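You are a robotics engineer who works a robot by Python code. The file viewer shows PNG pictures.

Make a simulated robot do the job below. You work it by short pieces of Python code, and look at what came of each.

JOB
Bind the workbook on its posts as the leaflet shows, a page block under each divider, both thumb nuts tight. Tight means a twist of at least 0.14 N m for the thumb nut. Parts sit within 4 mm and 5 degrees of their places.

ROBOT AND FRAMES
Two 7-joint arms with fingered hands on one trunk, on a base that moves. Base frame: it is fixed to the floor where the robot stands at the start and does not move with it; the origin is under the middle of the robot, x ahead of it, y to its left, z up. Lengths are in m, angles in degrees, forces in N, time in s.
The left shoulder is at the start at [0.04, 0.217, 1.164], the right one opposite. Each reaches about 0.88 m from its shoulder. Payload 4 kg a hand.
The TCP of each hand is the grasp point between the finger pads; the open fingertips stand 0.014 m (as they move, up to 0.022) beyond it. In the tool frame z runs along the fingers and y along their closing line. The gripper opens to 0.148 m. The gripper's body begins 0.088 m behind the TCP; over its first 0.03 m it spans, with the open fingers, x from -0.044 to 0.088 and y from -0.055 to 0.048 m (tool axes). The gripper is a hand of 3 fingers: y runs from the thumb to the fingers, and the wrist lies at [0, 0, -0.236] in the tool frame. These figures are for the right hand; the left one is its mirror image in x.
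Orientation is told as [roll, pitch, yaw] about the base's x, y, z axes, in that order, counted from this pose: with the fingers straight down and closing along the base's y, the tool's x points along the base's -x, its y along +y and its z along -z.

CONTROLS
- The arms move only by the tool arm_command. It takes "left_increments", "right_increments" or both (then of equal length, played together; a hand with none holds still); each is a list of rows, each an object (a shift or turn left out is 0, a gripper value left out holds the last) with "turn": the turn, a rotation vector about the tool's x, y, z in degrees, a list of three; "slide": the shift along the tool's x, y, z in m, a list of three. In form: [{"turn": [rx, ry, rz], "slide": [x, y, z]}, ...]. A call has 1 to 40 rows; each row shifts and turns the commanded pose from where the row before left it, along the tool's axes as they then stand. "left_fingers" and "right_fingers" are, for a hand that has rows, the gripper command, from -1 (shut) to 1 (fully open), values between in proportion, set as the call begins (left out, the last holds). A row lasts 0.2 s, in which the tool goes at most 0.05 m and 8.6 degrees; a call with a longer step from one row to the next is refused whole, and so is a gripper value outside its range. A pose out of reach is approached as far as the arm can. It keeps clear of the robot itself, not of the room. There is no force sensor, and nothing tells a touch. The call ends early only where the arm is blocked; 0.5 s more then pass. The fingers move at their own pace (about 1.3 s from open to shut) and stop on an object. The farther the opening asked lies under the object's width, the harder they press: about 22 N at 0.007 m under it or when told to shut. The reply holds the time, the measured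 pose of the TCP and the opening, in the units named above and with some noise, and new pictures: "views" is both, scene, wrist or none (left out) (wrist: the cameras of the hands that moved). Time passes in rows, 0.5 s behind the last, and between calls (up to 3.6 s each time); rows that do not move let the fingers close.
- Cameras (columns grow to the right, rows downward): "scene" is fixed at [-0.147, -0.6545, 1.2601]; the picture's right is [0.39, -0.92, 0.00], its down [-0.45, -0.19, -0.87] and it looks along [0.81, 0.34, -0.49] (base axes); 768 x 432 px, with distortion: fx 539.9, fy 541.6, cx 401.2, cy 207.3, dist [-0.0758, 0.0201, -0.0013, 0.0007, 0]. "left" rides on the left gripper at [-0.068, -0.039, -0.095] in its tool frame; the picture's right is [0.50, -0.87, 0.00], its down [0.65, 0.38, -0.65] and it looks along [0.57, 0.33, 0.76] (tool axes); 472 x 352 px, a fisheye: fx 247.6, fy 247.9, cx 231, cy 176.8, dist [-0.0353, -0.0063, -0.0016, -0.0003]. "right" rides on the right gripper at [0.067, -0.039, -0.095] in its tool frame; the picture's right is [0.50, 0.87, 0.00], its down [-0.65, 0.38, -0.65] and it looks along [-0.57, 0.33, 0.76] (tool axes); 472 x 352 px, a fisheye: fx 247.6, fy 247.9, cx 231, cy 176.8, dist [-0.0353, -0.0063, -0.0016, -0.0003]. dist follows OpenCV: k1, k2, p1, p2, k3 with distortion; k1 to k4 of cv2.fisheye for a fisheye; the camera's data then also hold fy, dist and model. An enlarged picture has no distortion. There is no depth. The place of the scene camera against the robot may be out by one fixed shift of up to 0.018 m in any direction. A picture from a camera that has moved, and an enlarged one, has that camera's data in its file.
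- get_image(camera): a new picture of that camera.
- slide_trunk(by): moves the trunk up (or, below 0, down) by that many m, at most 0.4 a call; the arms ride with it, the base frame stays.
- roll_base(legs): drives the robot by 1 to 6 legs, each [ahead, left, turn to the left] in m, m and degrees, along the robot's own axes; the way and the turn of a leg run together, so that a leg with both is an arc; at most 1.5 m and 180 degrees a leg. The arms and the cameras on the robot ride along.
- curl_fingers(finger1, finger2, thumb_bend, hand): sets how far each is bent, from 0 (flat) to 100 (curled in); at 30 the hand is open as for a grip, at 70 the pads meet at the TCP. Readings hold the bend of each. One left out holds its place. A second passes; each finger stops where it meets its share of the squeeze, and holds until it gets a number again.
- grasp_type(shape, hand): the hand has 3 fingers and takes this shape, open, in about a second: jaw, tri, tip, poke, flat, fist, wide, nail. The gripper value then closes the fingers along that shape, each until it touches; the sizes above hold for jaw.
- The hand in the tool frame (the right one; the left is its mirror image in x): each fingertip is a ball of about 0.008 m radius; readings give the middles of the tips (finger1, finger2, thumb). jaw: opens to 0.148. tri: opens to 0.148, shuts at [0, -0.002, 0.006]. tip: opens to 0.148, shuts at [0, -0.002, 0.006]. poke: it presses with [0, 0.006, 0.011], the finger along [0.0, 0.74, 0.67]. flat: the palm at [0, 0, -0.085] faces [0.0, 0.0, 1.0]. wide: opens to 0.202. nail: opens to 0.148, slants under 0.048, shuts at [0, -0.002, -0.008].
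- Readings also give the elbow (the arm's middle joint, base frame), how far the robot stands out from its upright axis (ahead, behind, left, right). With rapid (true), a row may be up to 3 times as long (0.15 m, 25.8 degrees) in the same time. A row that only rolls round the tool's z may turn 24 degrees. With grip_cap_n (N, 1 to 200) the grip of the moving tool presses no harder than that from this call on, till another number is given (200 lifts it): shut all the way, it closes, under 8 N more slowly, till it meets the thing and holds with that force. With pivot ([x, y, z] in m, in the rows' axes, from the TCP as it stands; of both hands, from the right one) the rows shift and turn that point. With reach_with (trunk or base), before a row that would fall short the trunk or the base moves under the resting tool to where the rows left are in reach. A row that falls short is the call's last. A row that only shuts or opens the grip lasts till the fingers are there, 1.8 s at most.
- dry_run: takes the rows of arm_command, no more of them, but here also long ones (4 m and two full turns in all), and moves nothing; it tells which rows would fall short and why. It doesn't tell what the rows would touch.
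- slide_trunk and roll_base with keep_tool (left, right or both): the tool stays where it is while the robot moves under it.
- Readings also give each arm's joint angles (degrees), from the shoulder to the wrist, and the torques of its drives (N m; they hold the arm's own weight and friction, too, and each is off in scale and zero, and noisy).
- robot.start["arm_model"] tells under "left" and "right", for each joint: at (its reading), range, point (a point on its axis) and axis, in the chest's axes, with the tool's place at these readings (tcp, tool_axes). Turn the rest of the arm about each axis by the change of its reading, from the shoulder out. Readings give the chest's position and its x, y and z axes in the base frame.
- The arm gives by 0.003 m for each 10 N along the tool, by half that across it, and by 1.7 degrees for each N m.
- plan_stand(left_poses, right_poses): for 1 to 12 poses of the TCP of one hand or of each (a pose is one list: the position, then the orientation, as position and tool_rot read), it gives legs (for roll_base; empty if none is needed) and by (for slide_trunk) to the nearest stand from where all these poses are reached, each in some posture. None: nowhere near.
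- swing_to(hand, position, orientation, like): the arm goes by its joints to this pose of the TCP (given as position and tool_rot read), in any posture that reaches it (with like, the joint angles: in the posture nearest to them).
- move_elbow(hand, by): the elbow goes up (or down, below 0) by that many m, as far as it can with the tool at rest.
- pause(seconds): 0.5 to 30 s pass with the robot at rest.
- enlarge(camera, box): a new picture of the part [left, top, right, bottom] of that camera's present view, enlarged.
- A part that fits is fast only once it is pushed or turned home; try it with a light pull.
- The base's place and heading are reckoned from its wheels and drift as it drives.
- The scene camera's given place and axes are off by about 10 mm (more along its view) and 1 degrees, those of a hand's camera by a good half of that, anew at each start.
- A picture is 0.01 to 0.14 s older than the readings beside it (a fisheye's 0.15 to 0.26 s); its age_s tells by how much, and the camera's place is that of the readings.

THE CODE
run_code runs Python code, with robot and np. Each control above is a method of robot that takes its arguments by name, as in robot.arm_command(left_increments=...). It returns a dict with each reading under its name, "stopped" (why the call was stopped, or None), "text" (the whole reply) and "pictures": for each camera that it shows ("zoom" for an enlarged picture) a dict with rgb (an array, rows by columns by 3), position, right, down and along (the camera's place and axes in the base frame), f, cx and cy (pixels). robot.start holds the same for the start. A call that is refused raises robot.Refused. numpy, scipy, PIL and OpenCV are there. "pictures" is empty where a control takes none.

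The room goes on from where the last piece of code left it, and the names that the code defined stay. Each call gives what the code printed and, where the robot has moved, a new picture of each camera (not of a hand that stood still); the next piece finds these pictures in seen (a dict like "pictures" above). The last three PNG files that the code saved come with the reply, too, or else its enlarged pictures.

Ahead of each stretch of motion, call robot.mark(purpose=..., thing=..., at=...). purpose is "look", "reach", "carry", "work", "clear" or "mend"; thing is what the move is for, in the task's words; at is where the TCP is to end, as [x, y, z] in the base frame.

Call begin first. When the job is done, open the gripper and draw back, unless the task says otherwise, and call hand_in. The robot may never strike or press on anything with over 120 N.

Request:
begin()

```text
The code runs in /workdir/runs/start0.
t: 0.0
left_position: [0.2855, 0.1322, 1.0992]
left_tool_rot: [0.0, 0.0, -0.1]
left_finger_gap: 0.1477
left_shape: jaw
left_bend: [30.0, 30.0, 30.0]
left_fingertips: [[-0.0706, 0.0407, 0.0061], [0.0707, 0.0412, 0.0055], [0.0001, -0.0824, 0.0059]]
left_joint angles: [165.5, 19.3, -140.6, 136.0, 162.8, -57.6, 164.9]
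left_joint torques: [7.84, -1.44, 3.28, -3.86, 0.08, 0.01, -0.03]
left_elbow: [0.1524, 0.3197, 1.4986]
right_position: [0.4299, -0.1434, 1.0652]
right_tool_rot: [0.0, 0.0, 0.0]
right_finger_gap: 0.148
right_shape: jaw
right_bend: [30.0, 30.0, 30.0]
right_fingertips: [[0.0712, 0.0414, 0.0057], [-0.0707, 0.0407, 0.0059], [-0.0005, -0.0817, 0.0065]]
right_joint angles: [100.5, 35.0, -77.2, 112.1, -122.2, 130.8, 122.4]
right_joint torques: [16.46, -0.54, 6.19, -0.88, -0.02, 0.19, -0.06]
right_elbow: [0.3497, -0.4023, 1.2287]
trunk travel left (down, up): [-0.335, 0.171]
robot x, y, heading: [-0.0032, -0.0008, -0.3]
stands out: [0.511, 0.276, 0.393, 0.471]
chest position: [0.0048, -0.0005, 1.1635]
chest axes: [[1.0, 0.0, -0.0037], [0.0, 1.0, 0.0003], [0.0037, -0.0003, 1.0]]
at 0 s; pictures: scene, right, left
```

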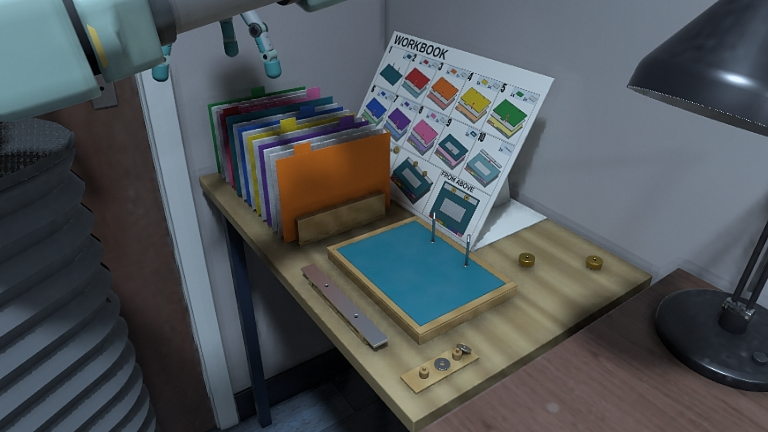

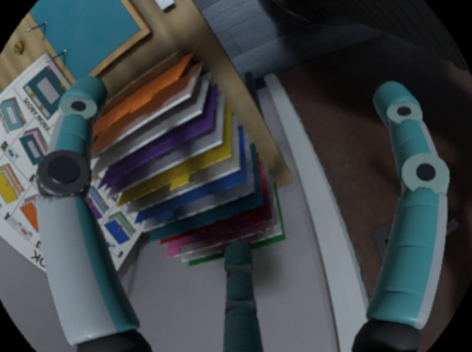

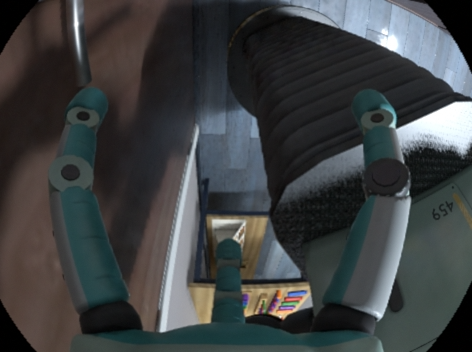

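```python
from PIL import Image
print(robot.start.keys())
for k,v in robot.start['pictures'].items():
    print(k,{a:b for a,b in v.items() if a!='rgb'})
r=robot.enlarge(camera='scene',box=[350,20,570,250])
print(r['text'])
z=r['pictures']['zoom']; print(z['rgb'].shape,{a:b for a,b in z.items() if a!='rgb'})
print(robot.start['arm_model'])
```

```text
dict_keys(['stopped', 'text', 't', 'left_position', 'left_tool_rot', 'left_finger_gap', 'left_shape', 'left_bend', 'left_fingertips', 'left_joint angles', 'left_joint torques', 'left_elbow', 'right_position', 'right_tool_rot', 'right_finger_gap', 'right_shape', 'right_bend', 'right_fingertips', 'right_joint angles', 'right_joint torques', 'right_elbow', 'trunk travel left (down, up)', 'robot x, y, heading', 'stands out', 'chest position', 'chest axes', 'pictures', 'arm_model'])
scene {'position': array([-0.147 , -0.6545,  1.2601]), 'right': array([ 0.3859, -0.9225,  0.    ]), 'down': array([-0.4481, -0.1874, -0.8741]), 'along': array([ 0.8064,  0.3373, -0.4857]), 'f': 539.9, 'cx': 401.2, 'cy': 207.3, 'fy': 541.6, 'dist': array([-0.0758,  0.0201, -0.0013,  0.0007,  0.    ]), 'model': 'radial', 'age_s': 0.023}
right {'position': array([ 0.3628, -0.1813,  1.1604]), 'right': array([-0.5006,  0.8657,  0.001 ]), 'down': array([0.6555, 0.3782, 0.6537]), 'along': array([ 0.5656,  0.3279, -0.7567]), 'f': 247.6, 'cx': 231.0, 'cy': 176.8, 'fy': 247.9, 'dist': array([-0.0353, -0.0063, -0.0016, -0.0003]), 'model': 'fisheye', 'age_s': 0.223}
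left {'position': array([0.3521, 0.0916, 1.1941]), 'right': array([-5.021e-01, -8.648e-01,  4.000e-04]), 'down': array([-0.6528,  0.3793,  0.6557]), 'along': array([-0.5672,  0.3288, -0.755 ]), 'f': 247.6, 'cx': 231.0, 'cy': 176.8, 'fy': 247.9, 'dist': array([-0.0353, -0.0063, -0.0016, -0.0003]), 'model': 'fisheye', 'age_s': 0.205}
1.87 times; it has an f, cx and cy of its own
(435, 768, 3) {'position': array([-0.147 , -0.6545,  1.2601]), 'right': array([ 0.3859, -0.9225,  0.    ]), 'down': array([-0.4481, -0.1874, -0.8741]), 'along': array([ 0.8064,  0.3373, -0.4857]), 'f': 1011.7, 'cx': 272.0, 'cy': 354.7, 'age_s': 0.023}
{'left': {'at': [165.46, 19.32, -140.55, 136.02, 162.79, -57.59, 164.92], 'range': [[-66.0, 170.0], [-23.0, 147.0], [-147.0, 147.0], [2.0, 144.0], [-164.0, 164.0], [-164.0, 164.0], [-172.0, 172.0]], 'point': [[0.0357, 0.1468, 0.0009], [0.0357, 0.2169, 0.0009], [0.0613, 0.2532, 0.1011], [0.1451, 0.3198, 0.3352], [0.2018, 0.2556, 0.2968], [0.275, 0.1319, 0.1742], [0.2753, 0.1319, 0.1192]], 'axis': [[0.0, -1.0, 0.0003], [-0.9689, 0.0001, 0.2476], [-0.2337, -0.3311, -0.9142], [0.5523, 0.7286, -0.405], [-0.3875, 0.6546, 0.6491], [-0.8398, -0.2236, 0.4947], [-0.0066, 0.0006, 1.0]], 'slides': [False, False, False, False, False, False, False], 'tcp': [0.2765, 0.1318, -0.0615], 'tool_axes': [[-1.0, 0.0016, -0.0066], [0.0016, 1.0, -0.0006], [0.0066, -0.0006, -1.0]]}, 'right': {'at': [100.54, 35.02, -77.16, 112.14, -122.16, 130.81, 122.42], 'range': [[-66.0, 170.0], [-23.0, 147.0], [-147.0, 147.0], [2.0, 144.0], [-164.0, 164.0], [-164.0, 164.0], [-172.0, 172.0]], 'point': [[0.0357, -0.146, 0.001], [0.0357, -0.2162, 0.001], [0.1239, -0.2791, 0.0178], [0.3449, -0.4018, 0.0666], [0.3879, -0.3237, 0.0959], [0.4196, -0.1431, 0.1414], [0.4199, -0.1431, 0.0864]], 'axis':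 [[0.0, -1.0, 0.0003], [0.1866, -0.0003, -0.9824], [0.8046, -0.5738, 0.153], [-0.3072, -0.1817, 0.9342], [0.1676, 0.956, 0.241], [-0.4614, 0.7309, -0.5029], [0.0061, 0.0, -1.0]], 'slides': [False, False, False, False, False, False, False], 'tcp': [0.421, -0.1431, -0.0942], 'tool_axes': [[-1.0, -0.0003, -0.0061], [-0.0003, 1.0, 0.0], [0.0061, 0.0, -1.0]]}}
at 0 s; pictures: 002_zoom.png
```

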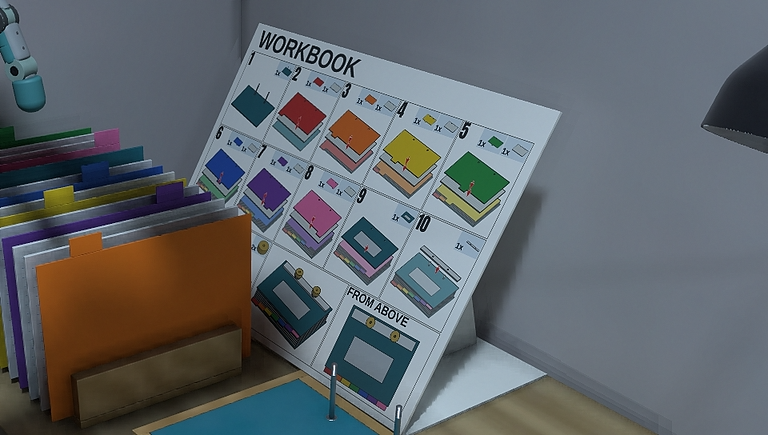

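```python
def zoom(box,name=None,cam='scene'):
    r=robot.enlarge(camera=cam,box=box)
    z=r['pictures']['zoom']
    if name: Image.fromarray(z['rgb']).save(name)
    return z
z1=zoom([360,45,488,117],'a.png')
z2=zoom([430,65,558,137],'b.png')
z3=zoom([345,90,473,162],'c.png')
```

```text
at 0 s; pictures: a.png, b.png, c.png
```

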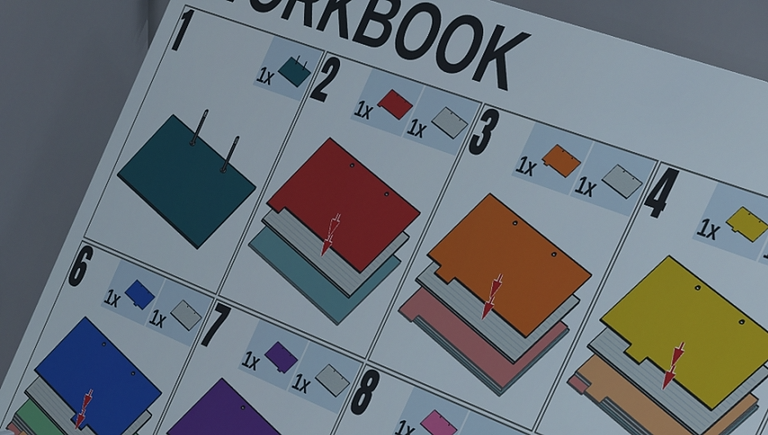

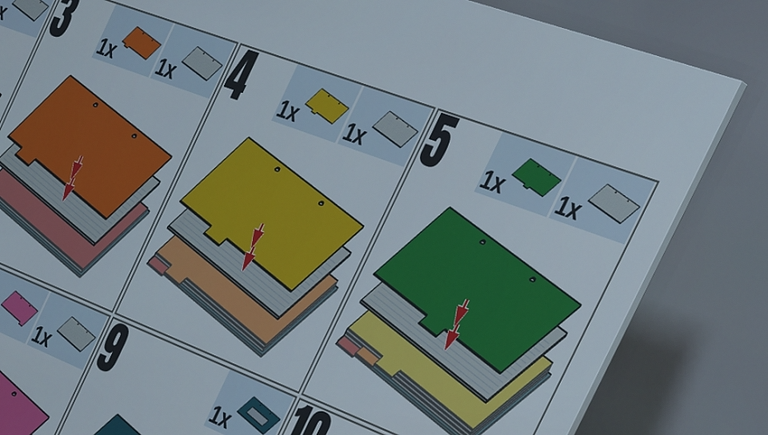

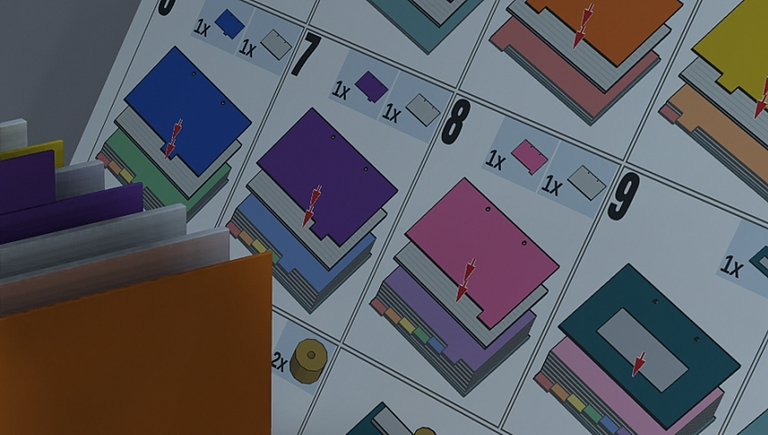

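```python
z1=zoom([410,115,538,187],'a.png')
z2=zoom([360,140,488,212],'b.png')
z3=zoom([395,168,523,240],'c.png')
```

```text
at 0 s; pictures: a.png, b.png, c.png
```

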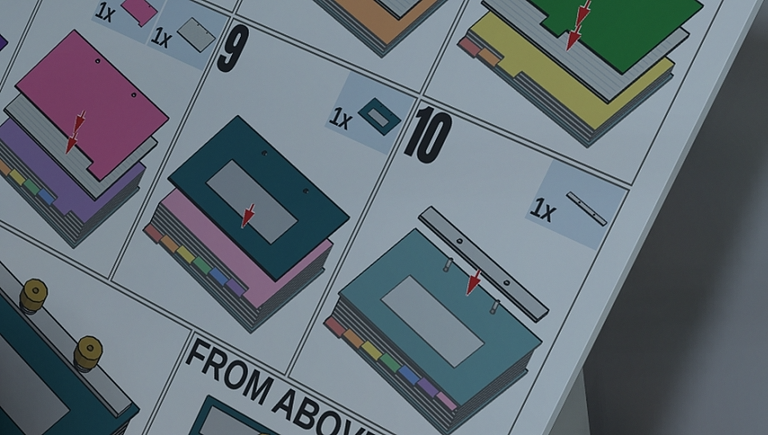

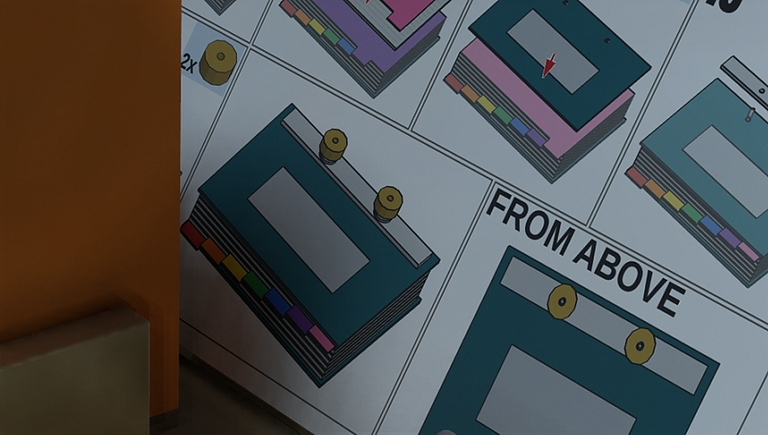

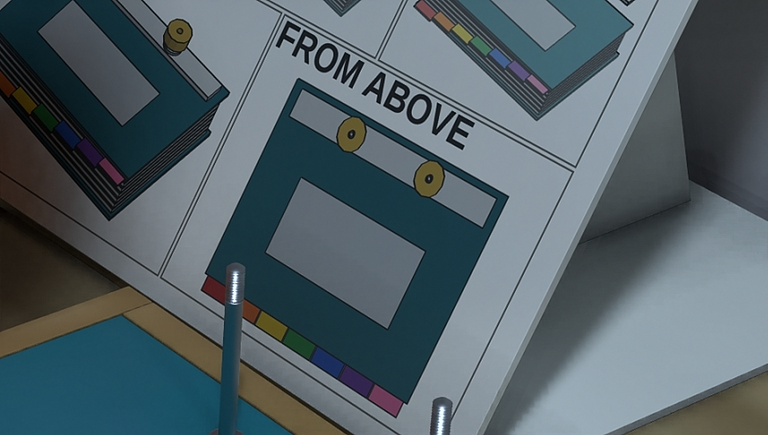

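```python
z1=zoom([190,75,410,255],'a.png')
z2=zoom([290,195,530,355],'b.png')
z3=zoom([380,320,508,400],'c.png')
```

```text
at 0 s; pictures: a.png, b.png, c.png
```

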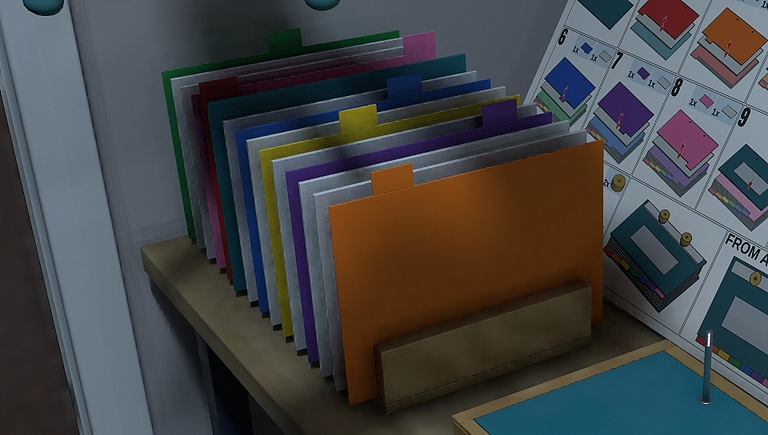

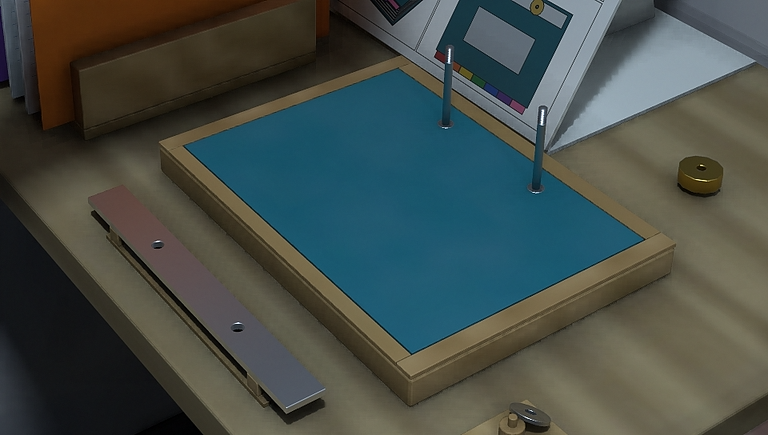

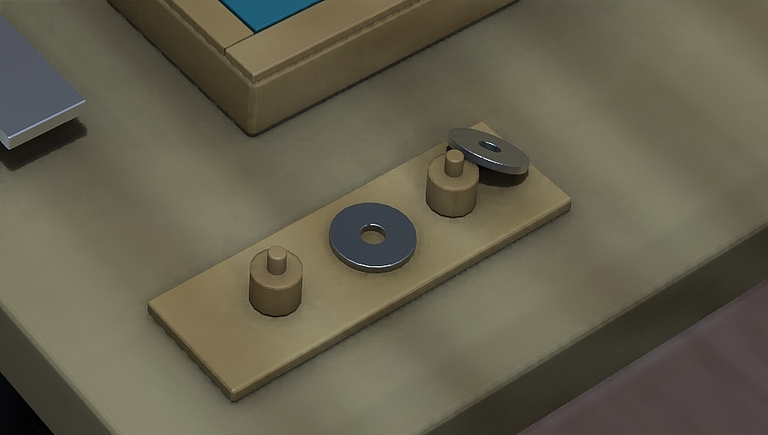

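```python
z1=zoom([0,70,150,280],'a.png','right')
z2=zoom([385,140,449,210],'b.png')
z3=zoom([80,30,300,280],'c.png','right')
```

```text
at 0 s; pictures: a.png, b.png, c.png
```

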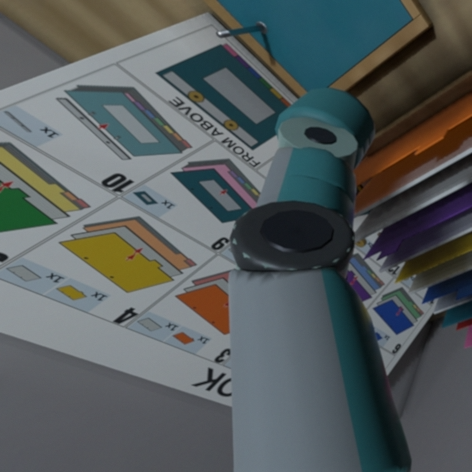

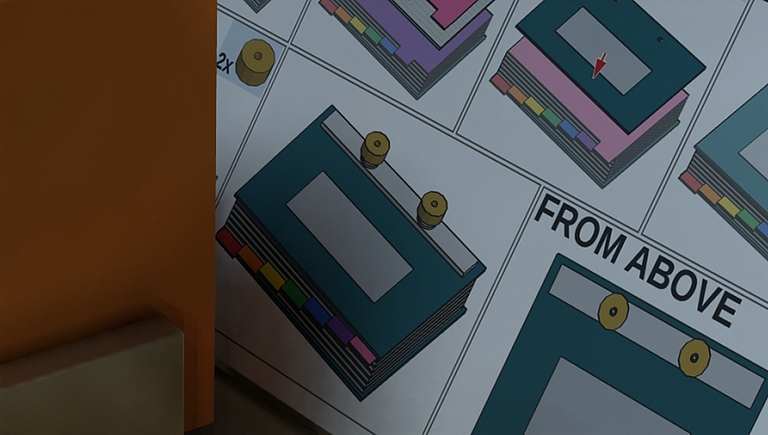

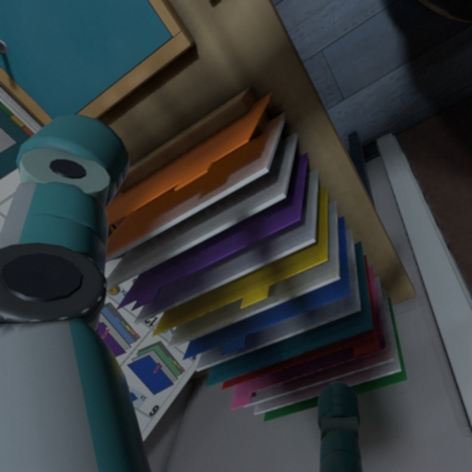

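```python
import cv2, pickle
from scipy.spatial.transform import Rotation as Rot
from scipy.optimize import least_squares
np.set_printoptions(precision=4,suppress=True,linewidth=150)
def camR(c): 
    M=np.array([c['right'],c['down'],c['along']]).T
    u,s,vt=np.linalg.svd(M); return u@vt
def norm_xy(c,uv):
    uv=np.array(uv,float).reshape(-1,1,2)
    K=np.array([[c['f'],0,c['cx']],[0,c.get('fy',c['f']),c['cy']],[0,0,1]])
    m=c.get('model')
    if m=='fisheye': p=cv2.fisheye.undistortPoints(uv,K,np.array(c['dist']))
    elif m=='radial': p=cv2.undistortPoints(uv,K,np.array(c['dist']))
    else: p=cv2.undistortPoints(uv,K,None)
    return p.reshape(-1,2)
def ray(c,uv):
    p=norm_xy(c,uv)[0]; d=camR(c)@np.array([p[0],p[1],1]); return np.array(c['position']),d/np.linalg.norm(d)
def proj(c,P):
    P=np.array(P,float).reshape(-1,3); q=(P-c['position'])@camR(c)
    K=np.array([[c['f'],0,c['cx']],[0,c.get('fy',c['f']),c['cy']],[0,0,1]])
    m=c.get('model')
    if m=='fisheye': p,_=cv2.fisheye.projectPoints(q.reshape(-1,1,3),np.zeros(3),np.zeros(3),K,np.array(c['dist']))
    else: p,_=cv2.projectPoints(q,np.zeros(3),np.zeros(3),K,np.array(c['dist']) if m=='radial' else None)
    return p.reshape(-1,2)
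def tri(*obs):
    A=np.zeros((3,3));b=np.zeros(3);rs=[ray(c,uv) for c,uv in obs]
    for o,d in rs:
        M=np.eye(3)-np.outer(d,d);A+=M;b+=M@o
    P=np.linalg.solve(A,b)
    return P,[round(float(np.linalg.norm(np.cross(P-o,d))),4) for o,d in rs]
def onz(c,uv,z):
    o,d=ray(c,uv); return o+d*(z-o[2])/d[2]
R0=np.diag([-1.,1,-1])
def rpy2R(r): return Rot.from_euler('xyz',r,degrees=True).as_matrix()@R0
def R2rpy(R): return Rot.from_matrix(R@R0.T).as_euler('xyz',degrees=True)
S0=robot.start['pictures']
Zr1=zoom([0,0,180,110],'a.png','right')
Zs1=zoom([405,200,533,280],'b.png')
Zs2=zoom([200,80,328,170],'c.png')
for z in (Zr1,Zs1,Zs2): print(z['rgb'].shape,{a:b for a,b in z.items() if a!='rgb'})
```

```text
(472, 472, 3) {'position': array([ 0.3628, -0.1813,  1.1604]), 'right': array([-0.5006,  0.8657,  0.001 ]), 'down': array([0.6555, 0.3782, 0.6537]), 'along': array([ 0.5656,  0.3279, -0.7567]), 'f': 244.6, 'cx': 524.4, 'cy': 524.4, 'age_s': 0.223}
(435, 768, 3) {'position': array([-0.147 , -0.6545,  1.2601]), 'right': array([ 0.3859, -0.9225,  0.    ]), 'down': array([-0.4481, -0.1874, -0.8741]), 'along': array([ 0.8064,  0.3373, -0.4857]), 'f': 2930.2, 'cx': 13.8, 'cy': 39.3, 'age_s': 0.023}
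(435, 768, 3) {'position': array([-0.147 , -0.6545,  1.2601]), 'right': array([ 0.3859, -0.9225,  0.    ]), 'down': array([-0.4481, -0.1874, -0.8741]), 'along': array([ 0.8064,  0.3373, -0.4857]), 'f': 2572.4, 'cx': 1045.1, 'cy': 612.6, 'age_s': 0.023}
at 0 s; pictures: a.png, b.png, c.png
```

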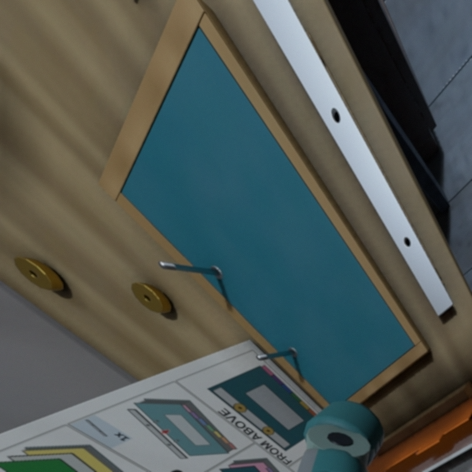

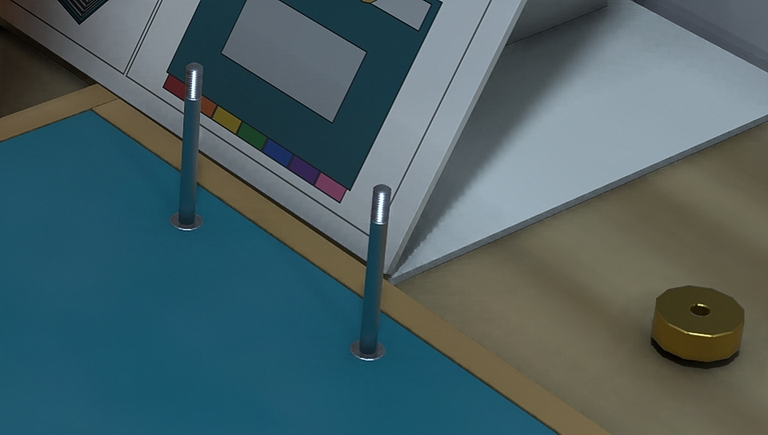

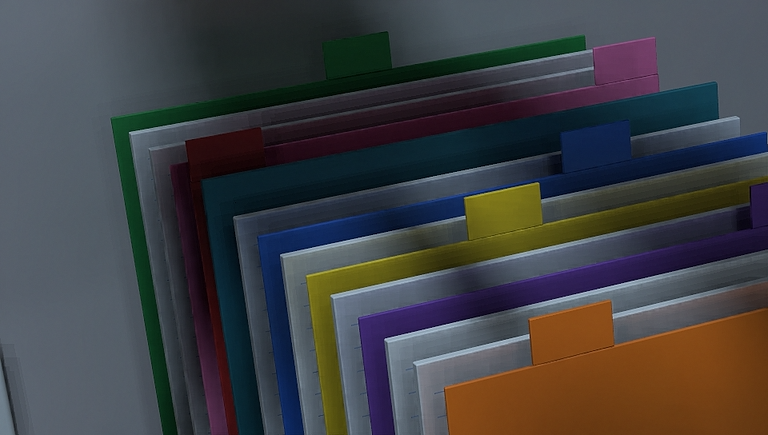

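```python
Zj=zoom([290,195,530,355],'a.png')
Zk=zoom([190,75,410,255],'b.png')
Zr2=zoom([80,30,300,280],'c.png','right')
print('A tip',tri((Zs1,(194,66)),(Zr1,(259,357))))
print('A base',tri((Zs1,(186,221)),(Zr1,(294,351))))
print('B tip',tri((Zs1,(382,188)),(Zr1,(162,265))))
print('B base',tri((Zs1,(367,350)),(Zr1,(217,271))))
print('nut1',tri((Zs1,(700,310)),(Zr1,(148,296))))
print('cover near-left',tri((Zj,(183,146)),(Zr1,(416,345))))
print('cover near-right',tri((Zj,(411,354)),(Zr1,(200,26))))
print('cover far-right',tri((Zj,(646,239)),(Zr1,(121,194))))
print('bar hole L',tri((Zj,(157,244)),(Zr1,(407,241))))
print('bar hole R',tri((Zj,(237,327)),(Zr1,(336,115))))
print('green top near',tri((Zs2,(111,118)),(Zr2,(406,379))))
print('green top far',tri((Zs2,(585,36)),(Zr2,(264,420))))
print('orange top near',tri((Zs2,(445,387)),(Zr2,(268,123))))
```

```text
A tip (array([ 0.543 , -0.4174,  0.8416]), [0.0061, 0.0061])
A base (array([ 0.5421, -0.4165,  0.7895]), [0.0062, 0.0062])
B tip (array([ 0.5021, -0.4858,  0.8409]), [0.0055, 0.0055])
B base (array([ 0.5007, -0.4849,  0.7892]), [0.0056, 0.0056])
nut1 (array([ 0.5689, -0.5647,  0.7802]), [0.0055, 0.0055])
cover near-left (array([ 0.4585, -0.2849,  0.7927]), [0.006, 0.006])
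cover near-right (array([ 0.3474, -0.469 ,  0.7895]), [0.0055, 0.0055])
cover far-right (array([ 0.4812, -0.5522,  0.7878]), [0.0046, 0.0046])
bar hole L (array([ 0.3776, -0.3143,  0.7888]), [0.0051, 0.0051])
bar hole R (array([ 0.3367, -0.3819,  0.7866]), [0.0053, 0.0053])
green top near (array([0.5896, 0.0426, 0.9486]), [0.0027, 0.0027])
green top far (array([ 0.79 , -0.039,  0.929]), [0.008, 0.008])
orange top near (array([ 0.4445, -0.192 ,  0.932 ]), [0.014, 0.014])
at 0 s; pictures: a.png, b.png, c.png
```

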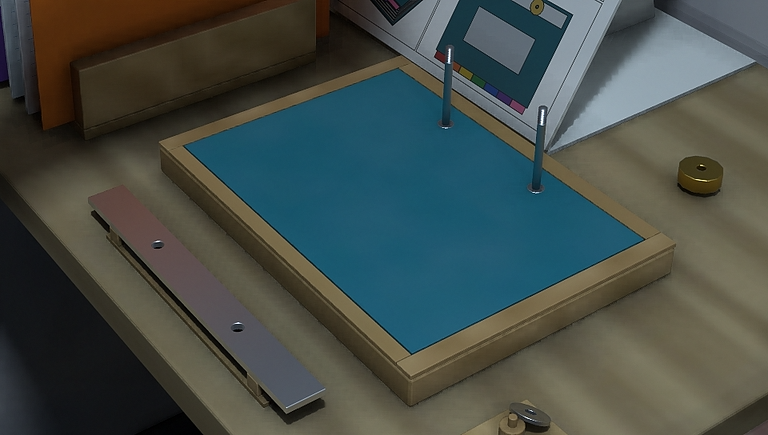

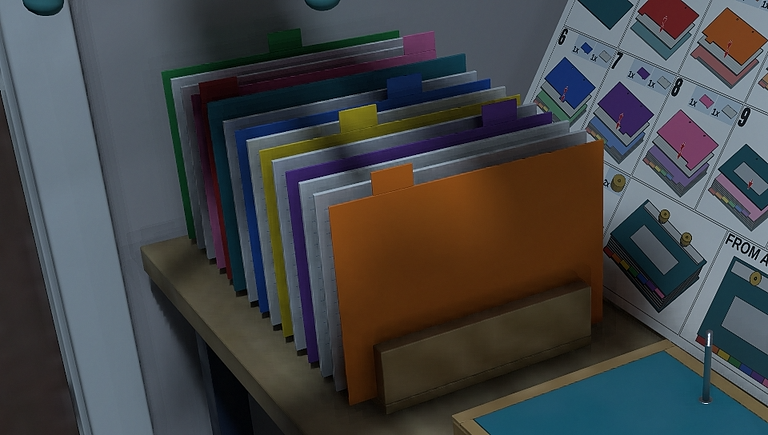

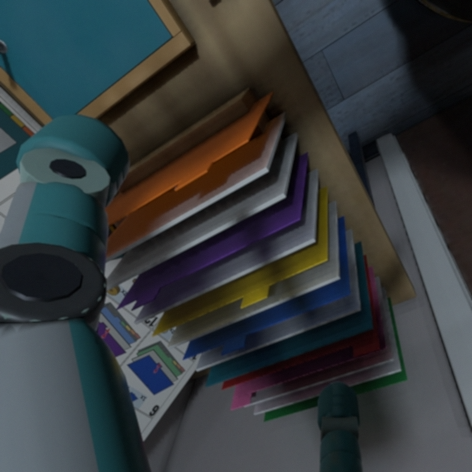

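```python
for i in range(4):
    r=robot.get_image(camera='right')
    c=r['pictures']['right']; print(c['position'],c['along'],c['right'])
print(r.keys()); print(r['text'])
Zf=zoom([120,0,310,107],'a.png')
Zg=zoom([0,0,400,432],'b.png')
Zh=zoom([500,0,768,432],'c.png')
```

```text
[ 0.3628 -0.1813  1.1604] [ 0.5656  0.3279 -0.7567] [-0.5006  0.8657  0.001 ]
[ 0.3628 -0.1813  1.1604] [ 0.5656  0.3279 -0.7567] [-0.5006  0.8657  0.001 ]
[ 0.3628 -0.1813  1.1604] [ 0.5656  0.3279 -0.7567] [-0.5006  0.8657  0.001 ]
[ 0.3628 -0.1813  1.1604] [ 0.5656  0.3279 -0.7567] [-0.5006  0.8657  0.001 ]
dict_keys(['stopped', 'text', 'taken', 'pictures'])
taken
at 0 s; pictures: a.png, b.png, c.png
```

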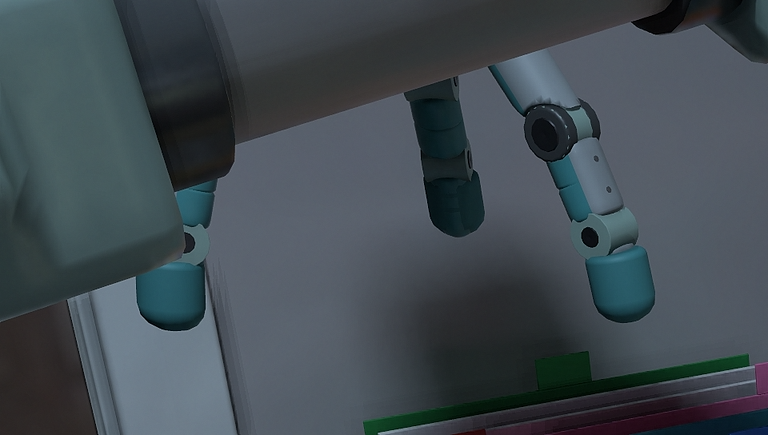

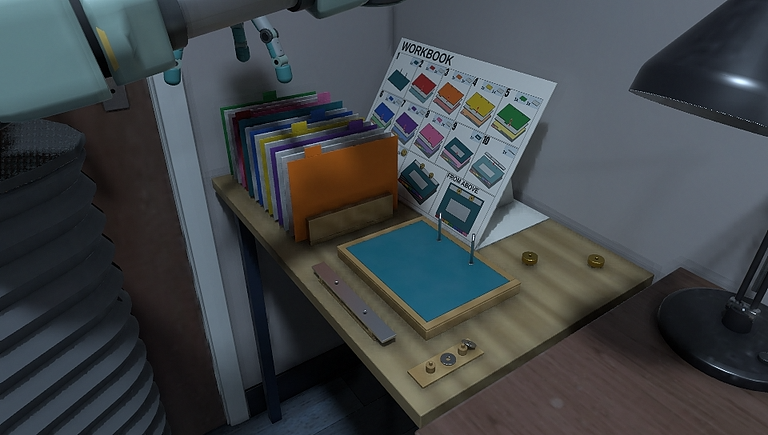

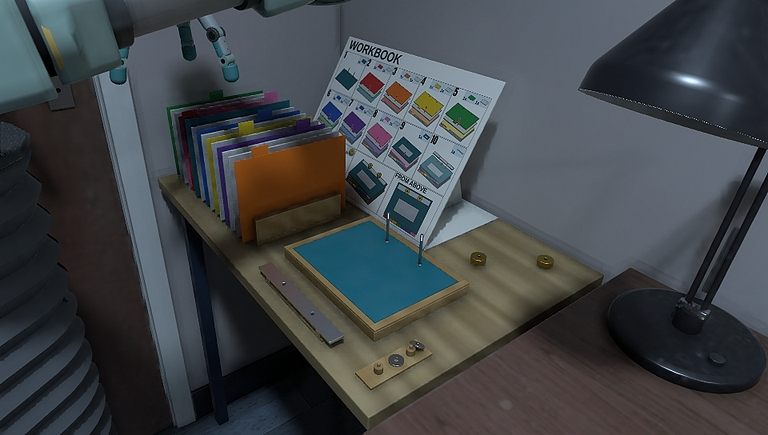

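```python
st=robot.start
Rt=rpy2R(st['right_tool_rot']); pt=np.array(st['right_position'])
tips=pt+np.array(st['right_fingertips'])@Rt.T
print(tips,Zf['f']); print(proj(Zf,tips)); print((tips-Zf['position'])@Zf['along'])
print(proj(S0['right'],tips))
def show(z,name,pts=None,box=None,scale=1,gain=1.0,col=(255,0,0),lines=None,grid=0):
    im=z['rgb'] if isinstance(z,dict) else z
    im=np.clip(255*(im/255.)**(1/gain),0,255).astype(np.uint8)
    x0=y0=0
    if box is not None:
        x0,y0,x1,y1=[int(b) for b in box]; x0=max(x0,0);y0=max(y0,0); im=im[y0:y1,x0:x1]
    im=np.ascontiguousarray(cv2.resize(im,None,fx=scale,fy=scale,interpolation=cv2.INTER_CUBIC))
    T=lambda p:(int(round(((p[0]-x0+.5)*scale-.5)*8)),int(round(((p[1]-y0+.5)*scale-.5)*8)))
    if grid:
        for x in range((x0//grid+1)*grid,x0+int(im.shape[1]/scale),grid):
            X=T((x,0))[0]//8; cv2.line(im,(X,0),(X,6),(255,255,0),1); cv2.putText(im,str(x),(X-12,18),0,0.35,(255,255,0),1)
        for y in range((y0//grid+1)*grid,y0+int(im.shape[0]/scale),grid):
            Y=T((0,y))[1]//8; cv2.line(im,(0,Y),(6,Y),(255,255,0),1); cv2.putText(im,str(y),(8,Y+4),0,0.35,(255,255,0),1)
    if pts is not None:
        for p in pts:
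            if np.all(np.abs(p)<1e4): cv2.circle(im,T(p),20,col,1,cv2.LINE_AA,3)
    if lines is not None:
        for a,b in lines:
            if np.all(np.abs([a,b])<1e4): cv2.line(im,T(a),T(b),col,1,cv2.LINE_AA,3)
    if name: Image.fromarray(im).save(name)
    return im
show(Zf,'a.png',proj(Zf,tips),gain=1.4)
show(S0['right'],'b.png',proj(S0['right'],tips),scale=2,gain=1.4)
show(S0['left'],'c.png',scale=2,gain=1.4)
```

```text
[[ 0.3587 -0.102   1.0595]
 [ 0.5006 -0.1027  1.0593]
 [ 0.4304 -0.2251  1.0587]] 2091.4
[[171.5848 355.5711]
 [450.2642 257.7437]
 [611.0184 341.9206]]
[0.6916 0.8059 0.7083]
[[375.542   97.5618]
 [229.6231 248.6955]
 [ 85.3196  98.1617]]
at 0 s; pictures: a.png, b.png, c.png
```

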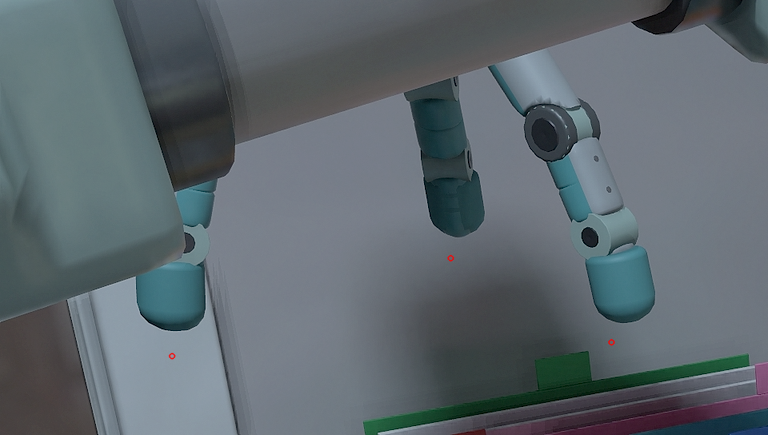

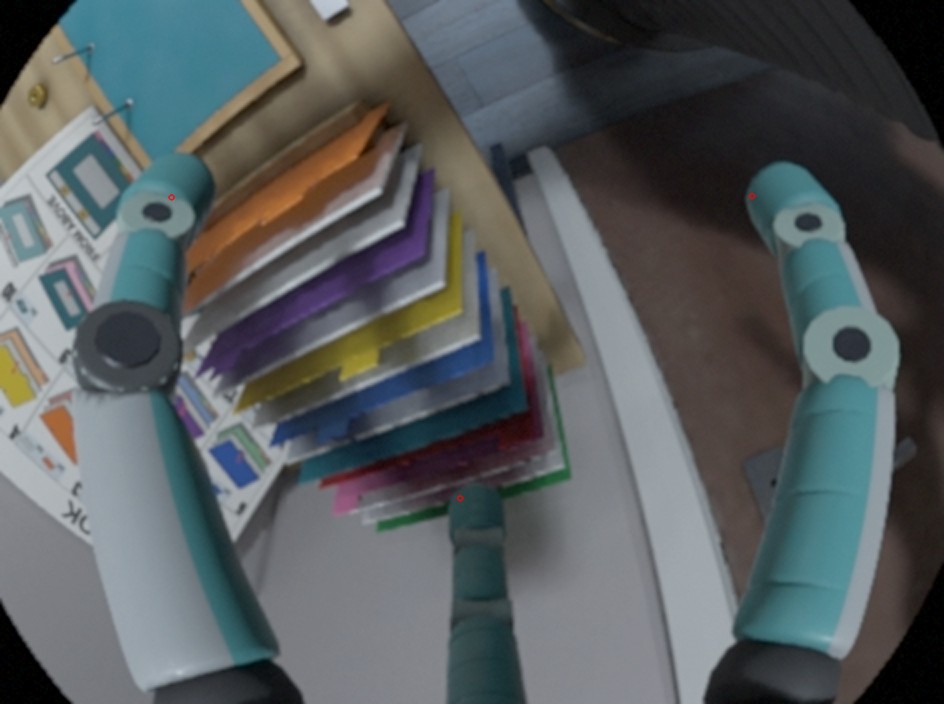

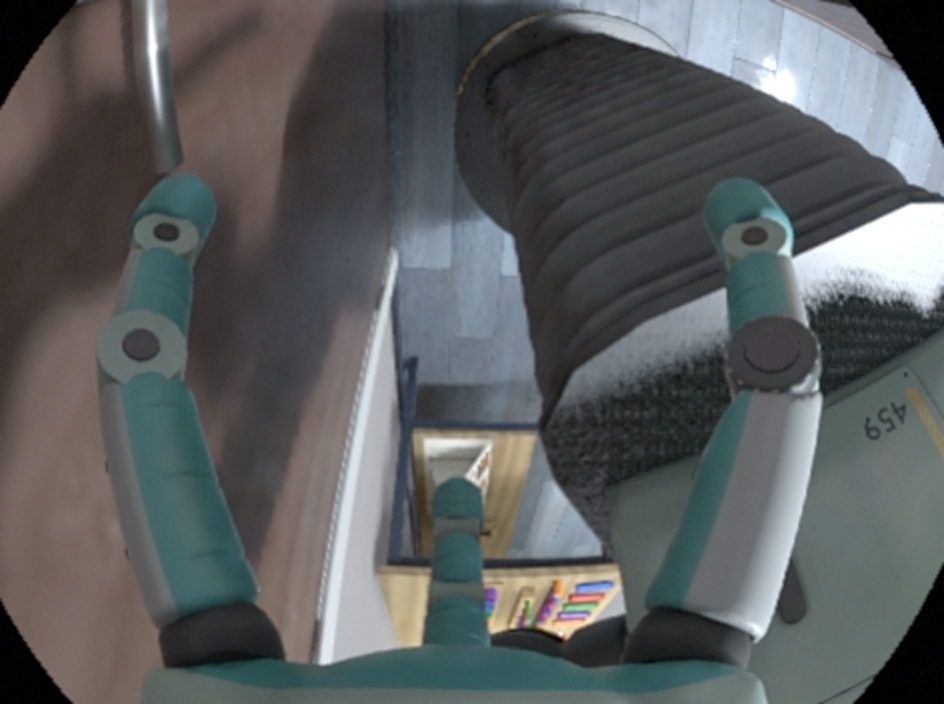

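```python
Za=zoom([200,95,328,167]); Zb=zoom([285,78,413,150]); Zc=zoom([205,175,333,247])
show(Za,'a.png',box=[0,0,620,435],scale=1.6,gain=1.6,grid=50)
show(Zb,'b.png',box=[0,0,768,435],scale=1.4,gain=1.6,grid=50)
show(Zc,'c.png',scale=1.4,gain=1.8,grid=50)
print(Za['f'],Zb['f'],Zc['f'])
```

```text
3174.0 3215.4 3187.0
at 0 s; pictures: a.png, b.png, c.png
```

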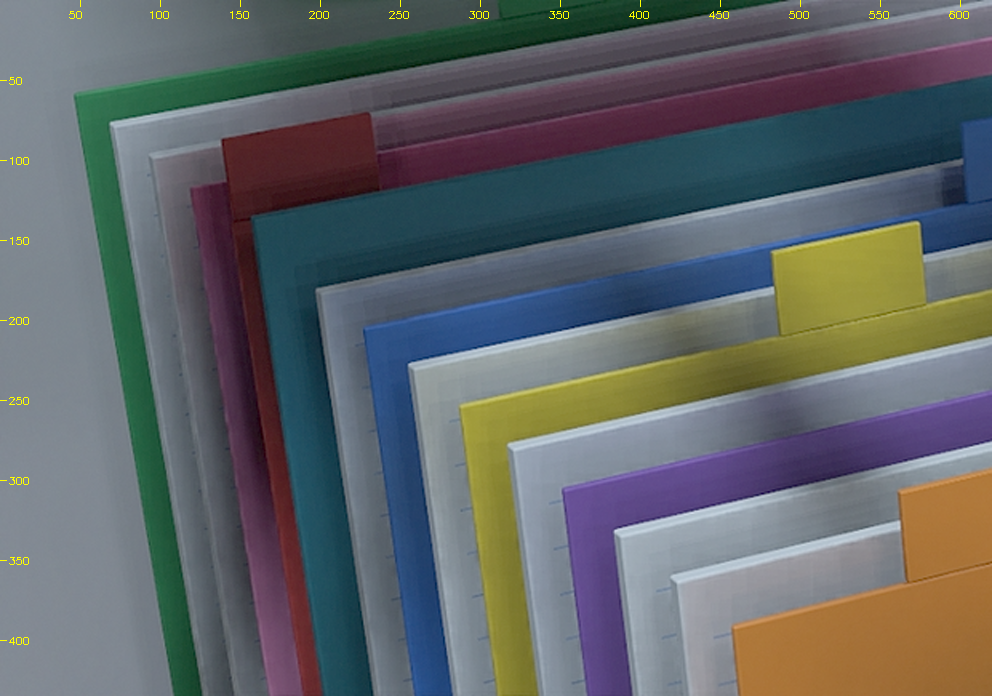

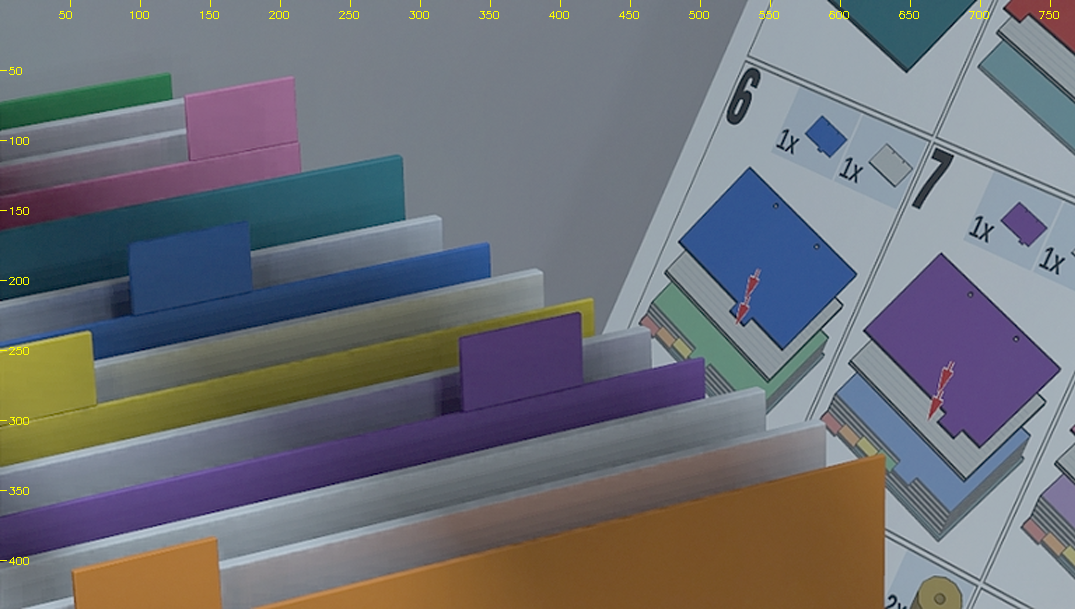

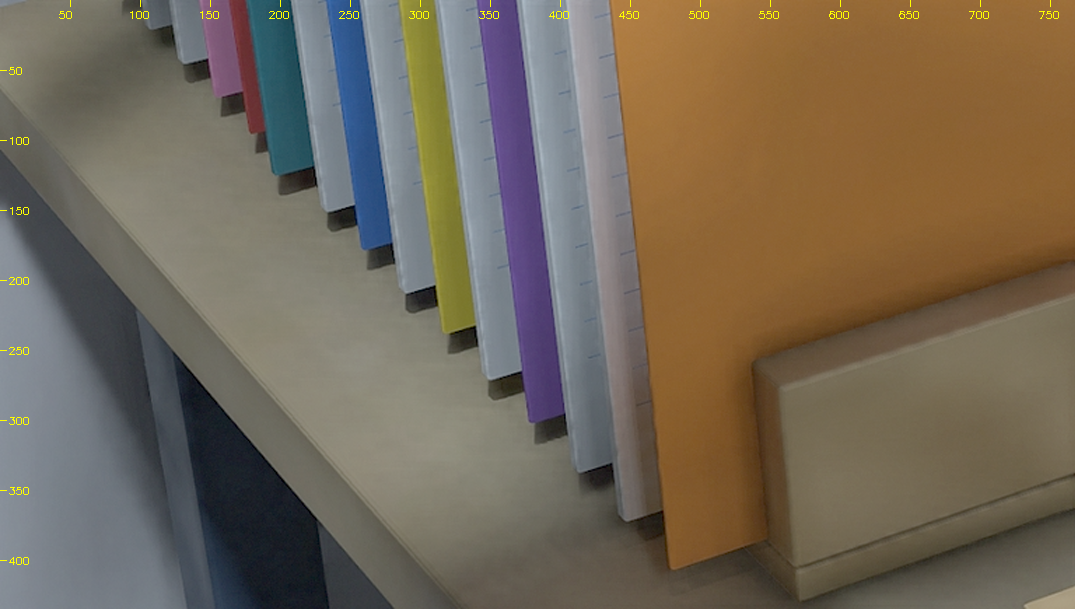

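```python
def strip(c): return {k:v for k,v in c.items() if k!='rgb'}
def corr(c,d):
    R=camR(c); R2=R@Rot.from_rotvec(d[3:6]).as_matrix()
    o=dict(c); o['position']=np.array(c['position'])+R@d[:3]; o['right'],o['down'],o['along']=R2.T
    return o
def Tz(a): return Rot.from_euler('z',a,degrees=True).as_matrix()
# parameters: name -> (init, sigma)
PAR={}
def par(n,v,s): PAR[n]=(np.atleast_1d(np.array(v,float)),np.atleast_1d(np.array(s,float))*np.ones(np.size(v)))
par('scene',np.zeros(6),[.01,.01,.012,.012,.012,.012]); par('right',np.zeros(6),[.004,.004,.004,.008,.008,.008])
par('jig',[.521,-.451,.775],1); par('jyaw',-31,20); par('postH',.052,.02); par('postS',.08,.0005)
par('cov',[.216,.14,.016],.02)
par('ryaw',-31,20); par('ru',.49,1); par('rz',.77,1); par('sw',.21,.004); par('sh',.148,.004)
names=['orange','W1','W2','purple','W4','yellow','W6','blue','W8','teal','red','pink','W12','W13','green']
for i,n in enumerate(names): par('s_'+n,[.09+.017*i,0,0],[.1,.004,.0015])
par('tealsz',[.006,.006],.005)
def point(n,p):
    if isinstance(n,np.ndarray): return n
    if n in p: return p[n]
    a=n.split('.')
    if a[0] in('A','B'):
        s=1 if a[0]=='A' else -1
        return p['jig']+Tz(p['jyaw'][0])@[0,s*p['postS'][0]/2,p['postH'][0] if a[1]=='tip' else 0]
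    if a[0]=='cov':
        w,d,e=p['cov']; return p['jig']+Tz(p['jyaw'][0])@[-d if a[1][0]=='n' else e,w/2 if a[1][1]=='l' else -w/2,0]
    v,lean,du=p['s_'+a[0]]; w=p['sw'][0];h=p['sh'][0]
    ex=p['tealsz'] if a[0]=='teal' else [0,0]
    u=p['ru'][0]+du+(-ex[0]/2 if a[1][0]=='n' else w+ex[0]/2)
    top=a[1][1]=='t'
    return Tz(p['ryaw'][0])@[u,v+(lean if top else 0),p['rz'][0]+(h+ex[1] if top else 0)]
OBS=[]
def ob(cam,c,n,uv,s=1.5): OBS.append((cam,strip(c),n,np.array(uv,float),s))
def solve(verbose=True):
    global P
    keys=list(PAR); x0=np.concatenate([PAR[k][0] for k in keys]); sg=np.concatenate([PAR[k][1] for k in keys])
    def un(x):
        p={};i=0
        for k in keys: n=len(PAR[k][0]); p[k]=x[i:i+n]; i+=n
        return p
    pre=[(cam,camR(c),np.array(c['position']),n,norm_xy(c,uv)[0],c['f']/s) for cam,c,n,uv,s in OBS]
    def res(x):
        p=un(x); out=[]; Rc={k:Rot.from_rotvec(p[k][3:]).as_matrix() for k in('scene','right')}
        for cam,R,o,n,xy,w in pre:
            q=Rc[cam].T@(R.T@(point(n,p)-o)-p[cam][:3]); out.append((q[:2]/q[2]-xy)*w)
        return np.concatenate(out+[(x-x0)/sg])
    s=least_squares(res,x0,x_scale=np.minimum(sg,.01),loss='soft_l1',f_scale=2)
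    P=un(s.x); r=s.fun[:2*len(OBS)].reshape(-1,2)
    sd=un(np.sqrt(np.diag(np.linalg.inv(s.jac.T@s.jac))))
    if verbose:
        print('rms',np.sqrt((r**2).mean()))
        for o,e in zip(OBS,r):
            if np.abs(e).max()>2.5: print('  big',o[0],o[2],o[3],e)
        for k in keys: print(k,P[k],sd[k])
    return P
D=lambda xy,s,o=(0,0):((xy[0]+.5)/s-.5+o[0],(xy[1]+.5)/s-.5+o[1])
nt=dict(green=(75,95),W13=(111,124),W12=(150,156),pink=(191,189),red=(232,222),teal=(252,217),W8=(317,290),blue=(364,329),W6=(409,365),yellow=(460,406),W4=(509,446),purple=(563,491),W2=(615,532),W1=(672,579),orange=(733,627))
ft=dict(green=(170,74),pink=(299,143),teal=(402,156),W8=(441,218),blue=(489,244),W6=(542,272),yellow=(593,299),W4=(650,329),purple=(703,359),W2=(764,390),W1=(825,422),orange=(884,455))
nb=dict(W12=(183,64),pink=(215,97),red=(250,133),teal=(274,175),W8=(327,212),blue=(362,250),W6=(405,294),yellow=(444,334),W4=(488,380),purple=(529,423),W2=(578,473),W1=(625,521),orange=(670,569))
for k,v in nt.items(): ob('scene',Za,k+'.nt',D(v,1.6))
for k,v in ft.items(): ob('scene',Zb,k+'.ft',D(v,1.4))
for k,v in nb.items(): ob('scene',Zc,k+'.nb',D(v,1.4))
for n,a,b in [('A.tip',(194,66),(259,357)),('A.base',(186,221),(294,351)),('B.tip',(382,188),(162,265)),('B.base',(367,350),(217,271))]:
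    ob('scene',Zs1,n,a,2); ob('right',Zr1,n,b,1.5)
for n,a,b in [('cov.nl',(183,146),(416,345)),('cov.nr',(411,354),(200,26)),('cov.fr',(646,239),(121,194))]:
    ob('scene',Zj,n,a,1); ob('right',Zr1,n,b,1.5)
ob('scene',Zs1,'cov.fl',(93,109))
for n,i,a,b in [('barL',[.37,-.31,.775],(157,244),(407,241)),('barR',[.33,-.38,.775],(237,327),(336,115))]:
    par(n,i,1); ob('scene',Zj,n,a,1); ob('right',Zr1,n,b,1.5)
par('nut1',[.57,-.56,.77],1); ob('scene',Zs1,'nut1',(700,310)); ob('right',Zr1,'nut1',(148,296))
for t,uv in zip(tips,[(171,303),(457,214),(623,296)]): ob('scene',Zf,t,uv,4)
for t,uv in zip(tips,[(391,98),(238,253),(89,94)]): ob('right',S0['right'],t,uv,3)
ob('right',Zr2,'green.nt',(406,379),1.5); ob('right',Zr2,'green.ft',(264,420),1.5)
ob('right',Zr2,'teal.ft',(207,384),1.5); ob('right',Zr2,'blue.ft',(184,356),1.5);ob('right',Zr2,'yellow.ft',(155,334),1.5)
P=solve()
```

```text
rms 0.3465891361620918
scene [-0.0086  0.0095  0.0104 -0.0012  0.007  -0.0136] [0.0042 0.002  0.0045 0.0018 0.0048 0.0029]
right [-0.0059 -0.0011  0.0049 -0.0069  0.001  -0.0028] [0.001  0.0009 0.0009 0.0036 0.0044 0.0042]
jig [ 0.5271 -0.4509  0.7802] [0.0023 0.002  0.0023]
jyaw [-31.405] [0.3197]
postH [0.053] [0.0006]
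postS [0.0799] [0.0004]
cov [0.215  0.1395 0.0171] [0.0015 0.0011 0.0006]
ryaw [-31.6085] [0.3486]
ru [0.4937] [0.0016]
rz [0.7671] [0.0027]
sw [0.2088] [0.0015]
sh [0.1471] [0.0011]
s_orange [ 0.0793 -0.0002  0.0005] [0.0045 0.001  0.0007]
s_W1 [0.1004 0.001  0.0005] [0.0046 0.0011 0.0007]
s_W2 [0.1227 0.0015 0.0004] [0.0046 0.0011 0.0006]
s_purple [ 0.1465 -0.0002  0.0001] [0.0047 0.0011 0.0006]
s_W4 [0.1678 0.0011 0.0002] [0.0048 0.0012 0.0006]
s_yellow [0.1912 0.0006 0.0002] [0.0048 0.0012 0.0005]
s_W6 [0.2124 0.0017 0.0001] [0.0049 0.0012 0.0005]
s_blue [ 0.2363 -0.0001 -0.0001] [0.005  0.0012 0.0005]
s_W8 [0.2576 0.0016 0.    ] [0.0051 0.0013 0.0005]
s_teal [ 0.2812  0.0002 -0.0001] [0.0052 0.0018 0.0008]
s_red [ 0.3042 -0.0003 -0.0002] [0.0053 0.0015 0.0006]
s_pink [ 0.3266 -0.0002 -0.0003] [0.0054 0.0014 0.0006]
s_W12 [ 0.3477  0.0015 -0.0004] [0.0055 0.0015 0.0007]
s_W13 [ 0.3723  0.0001 -0.0004] [0.0068 0.004  0.0008]
s_green [ 0.3943  0.0001 -0.0003] [0.0068 0.004  0.0008]
tealsz [0.0061 0.0082] [0.0009 0.0007]
barL [ 0.3822 -0.3159  0.7761] [0.0016 0.0015 0.0024]
barR [ 0.341  -0.3837  0.7755] [0.0018 0.0018 0.0024]
nut1 [ 0.5745 -0.564   0.7732] [0.0032 0.0027 0.0026]
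at 0 s; pictures: none, as the robot has not moved
```

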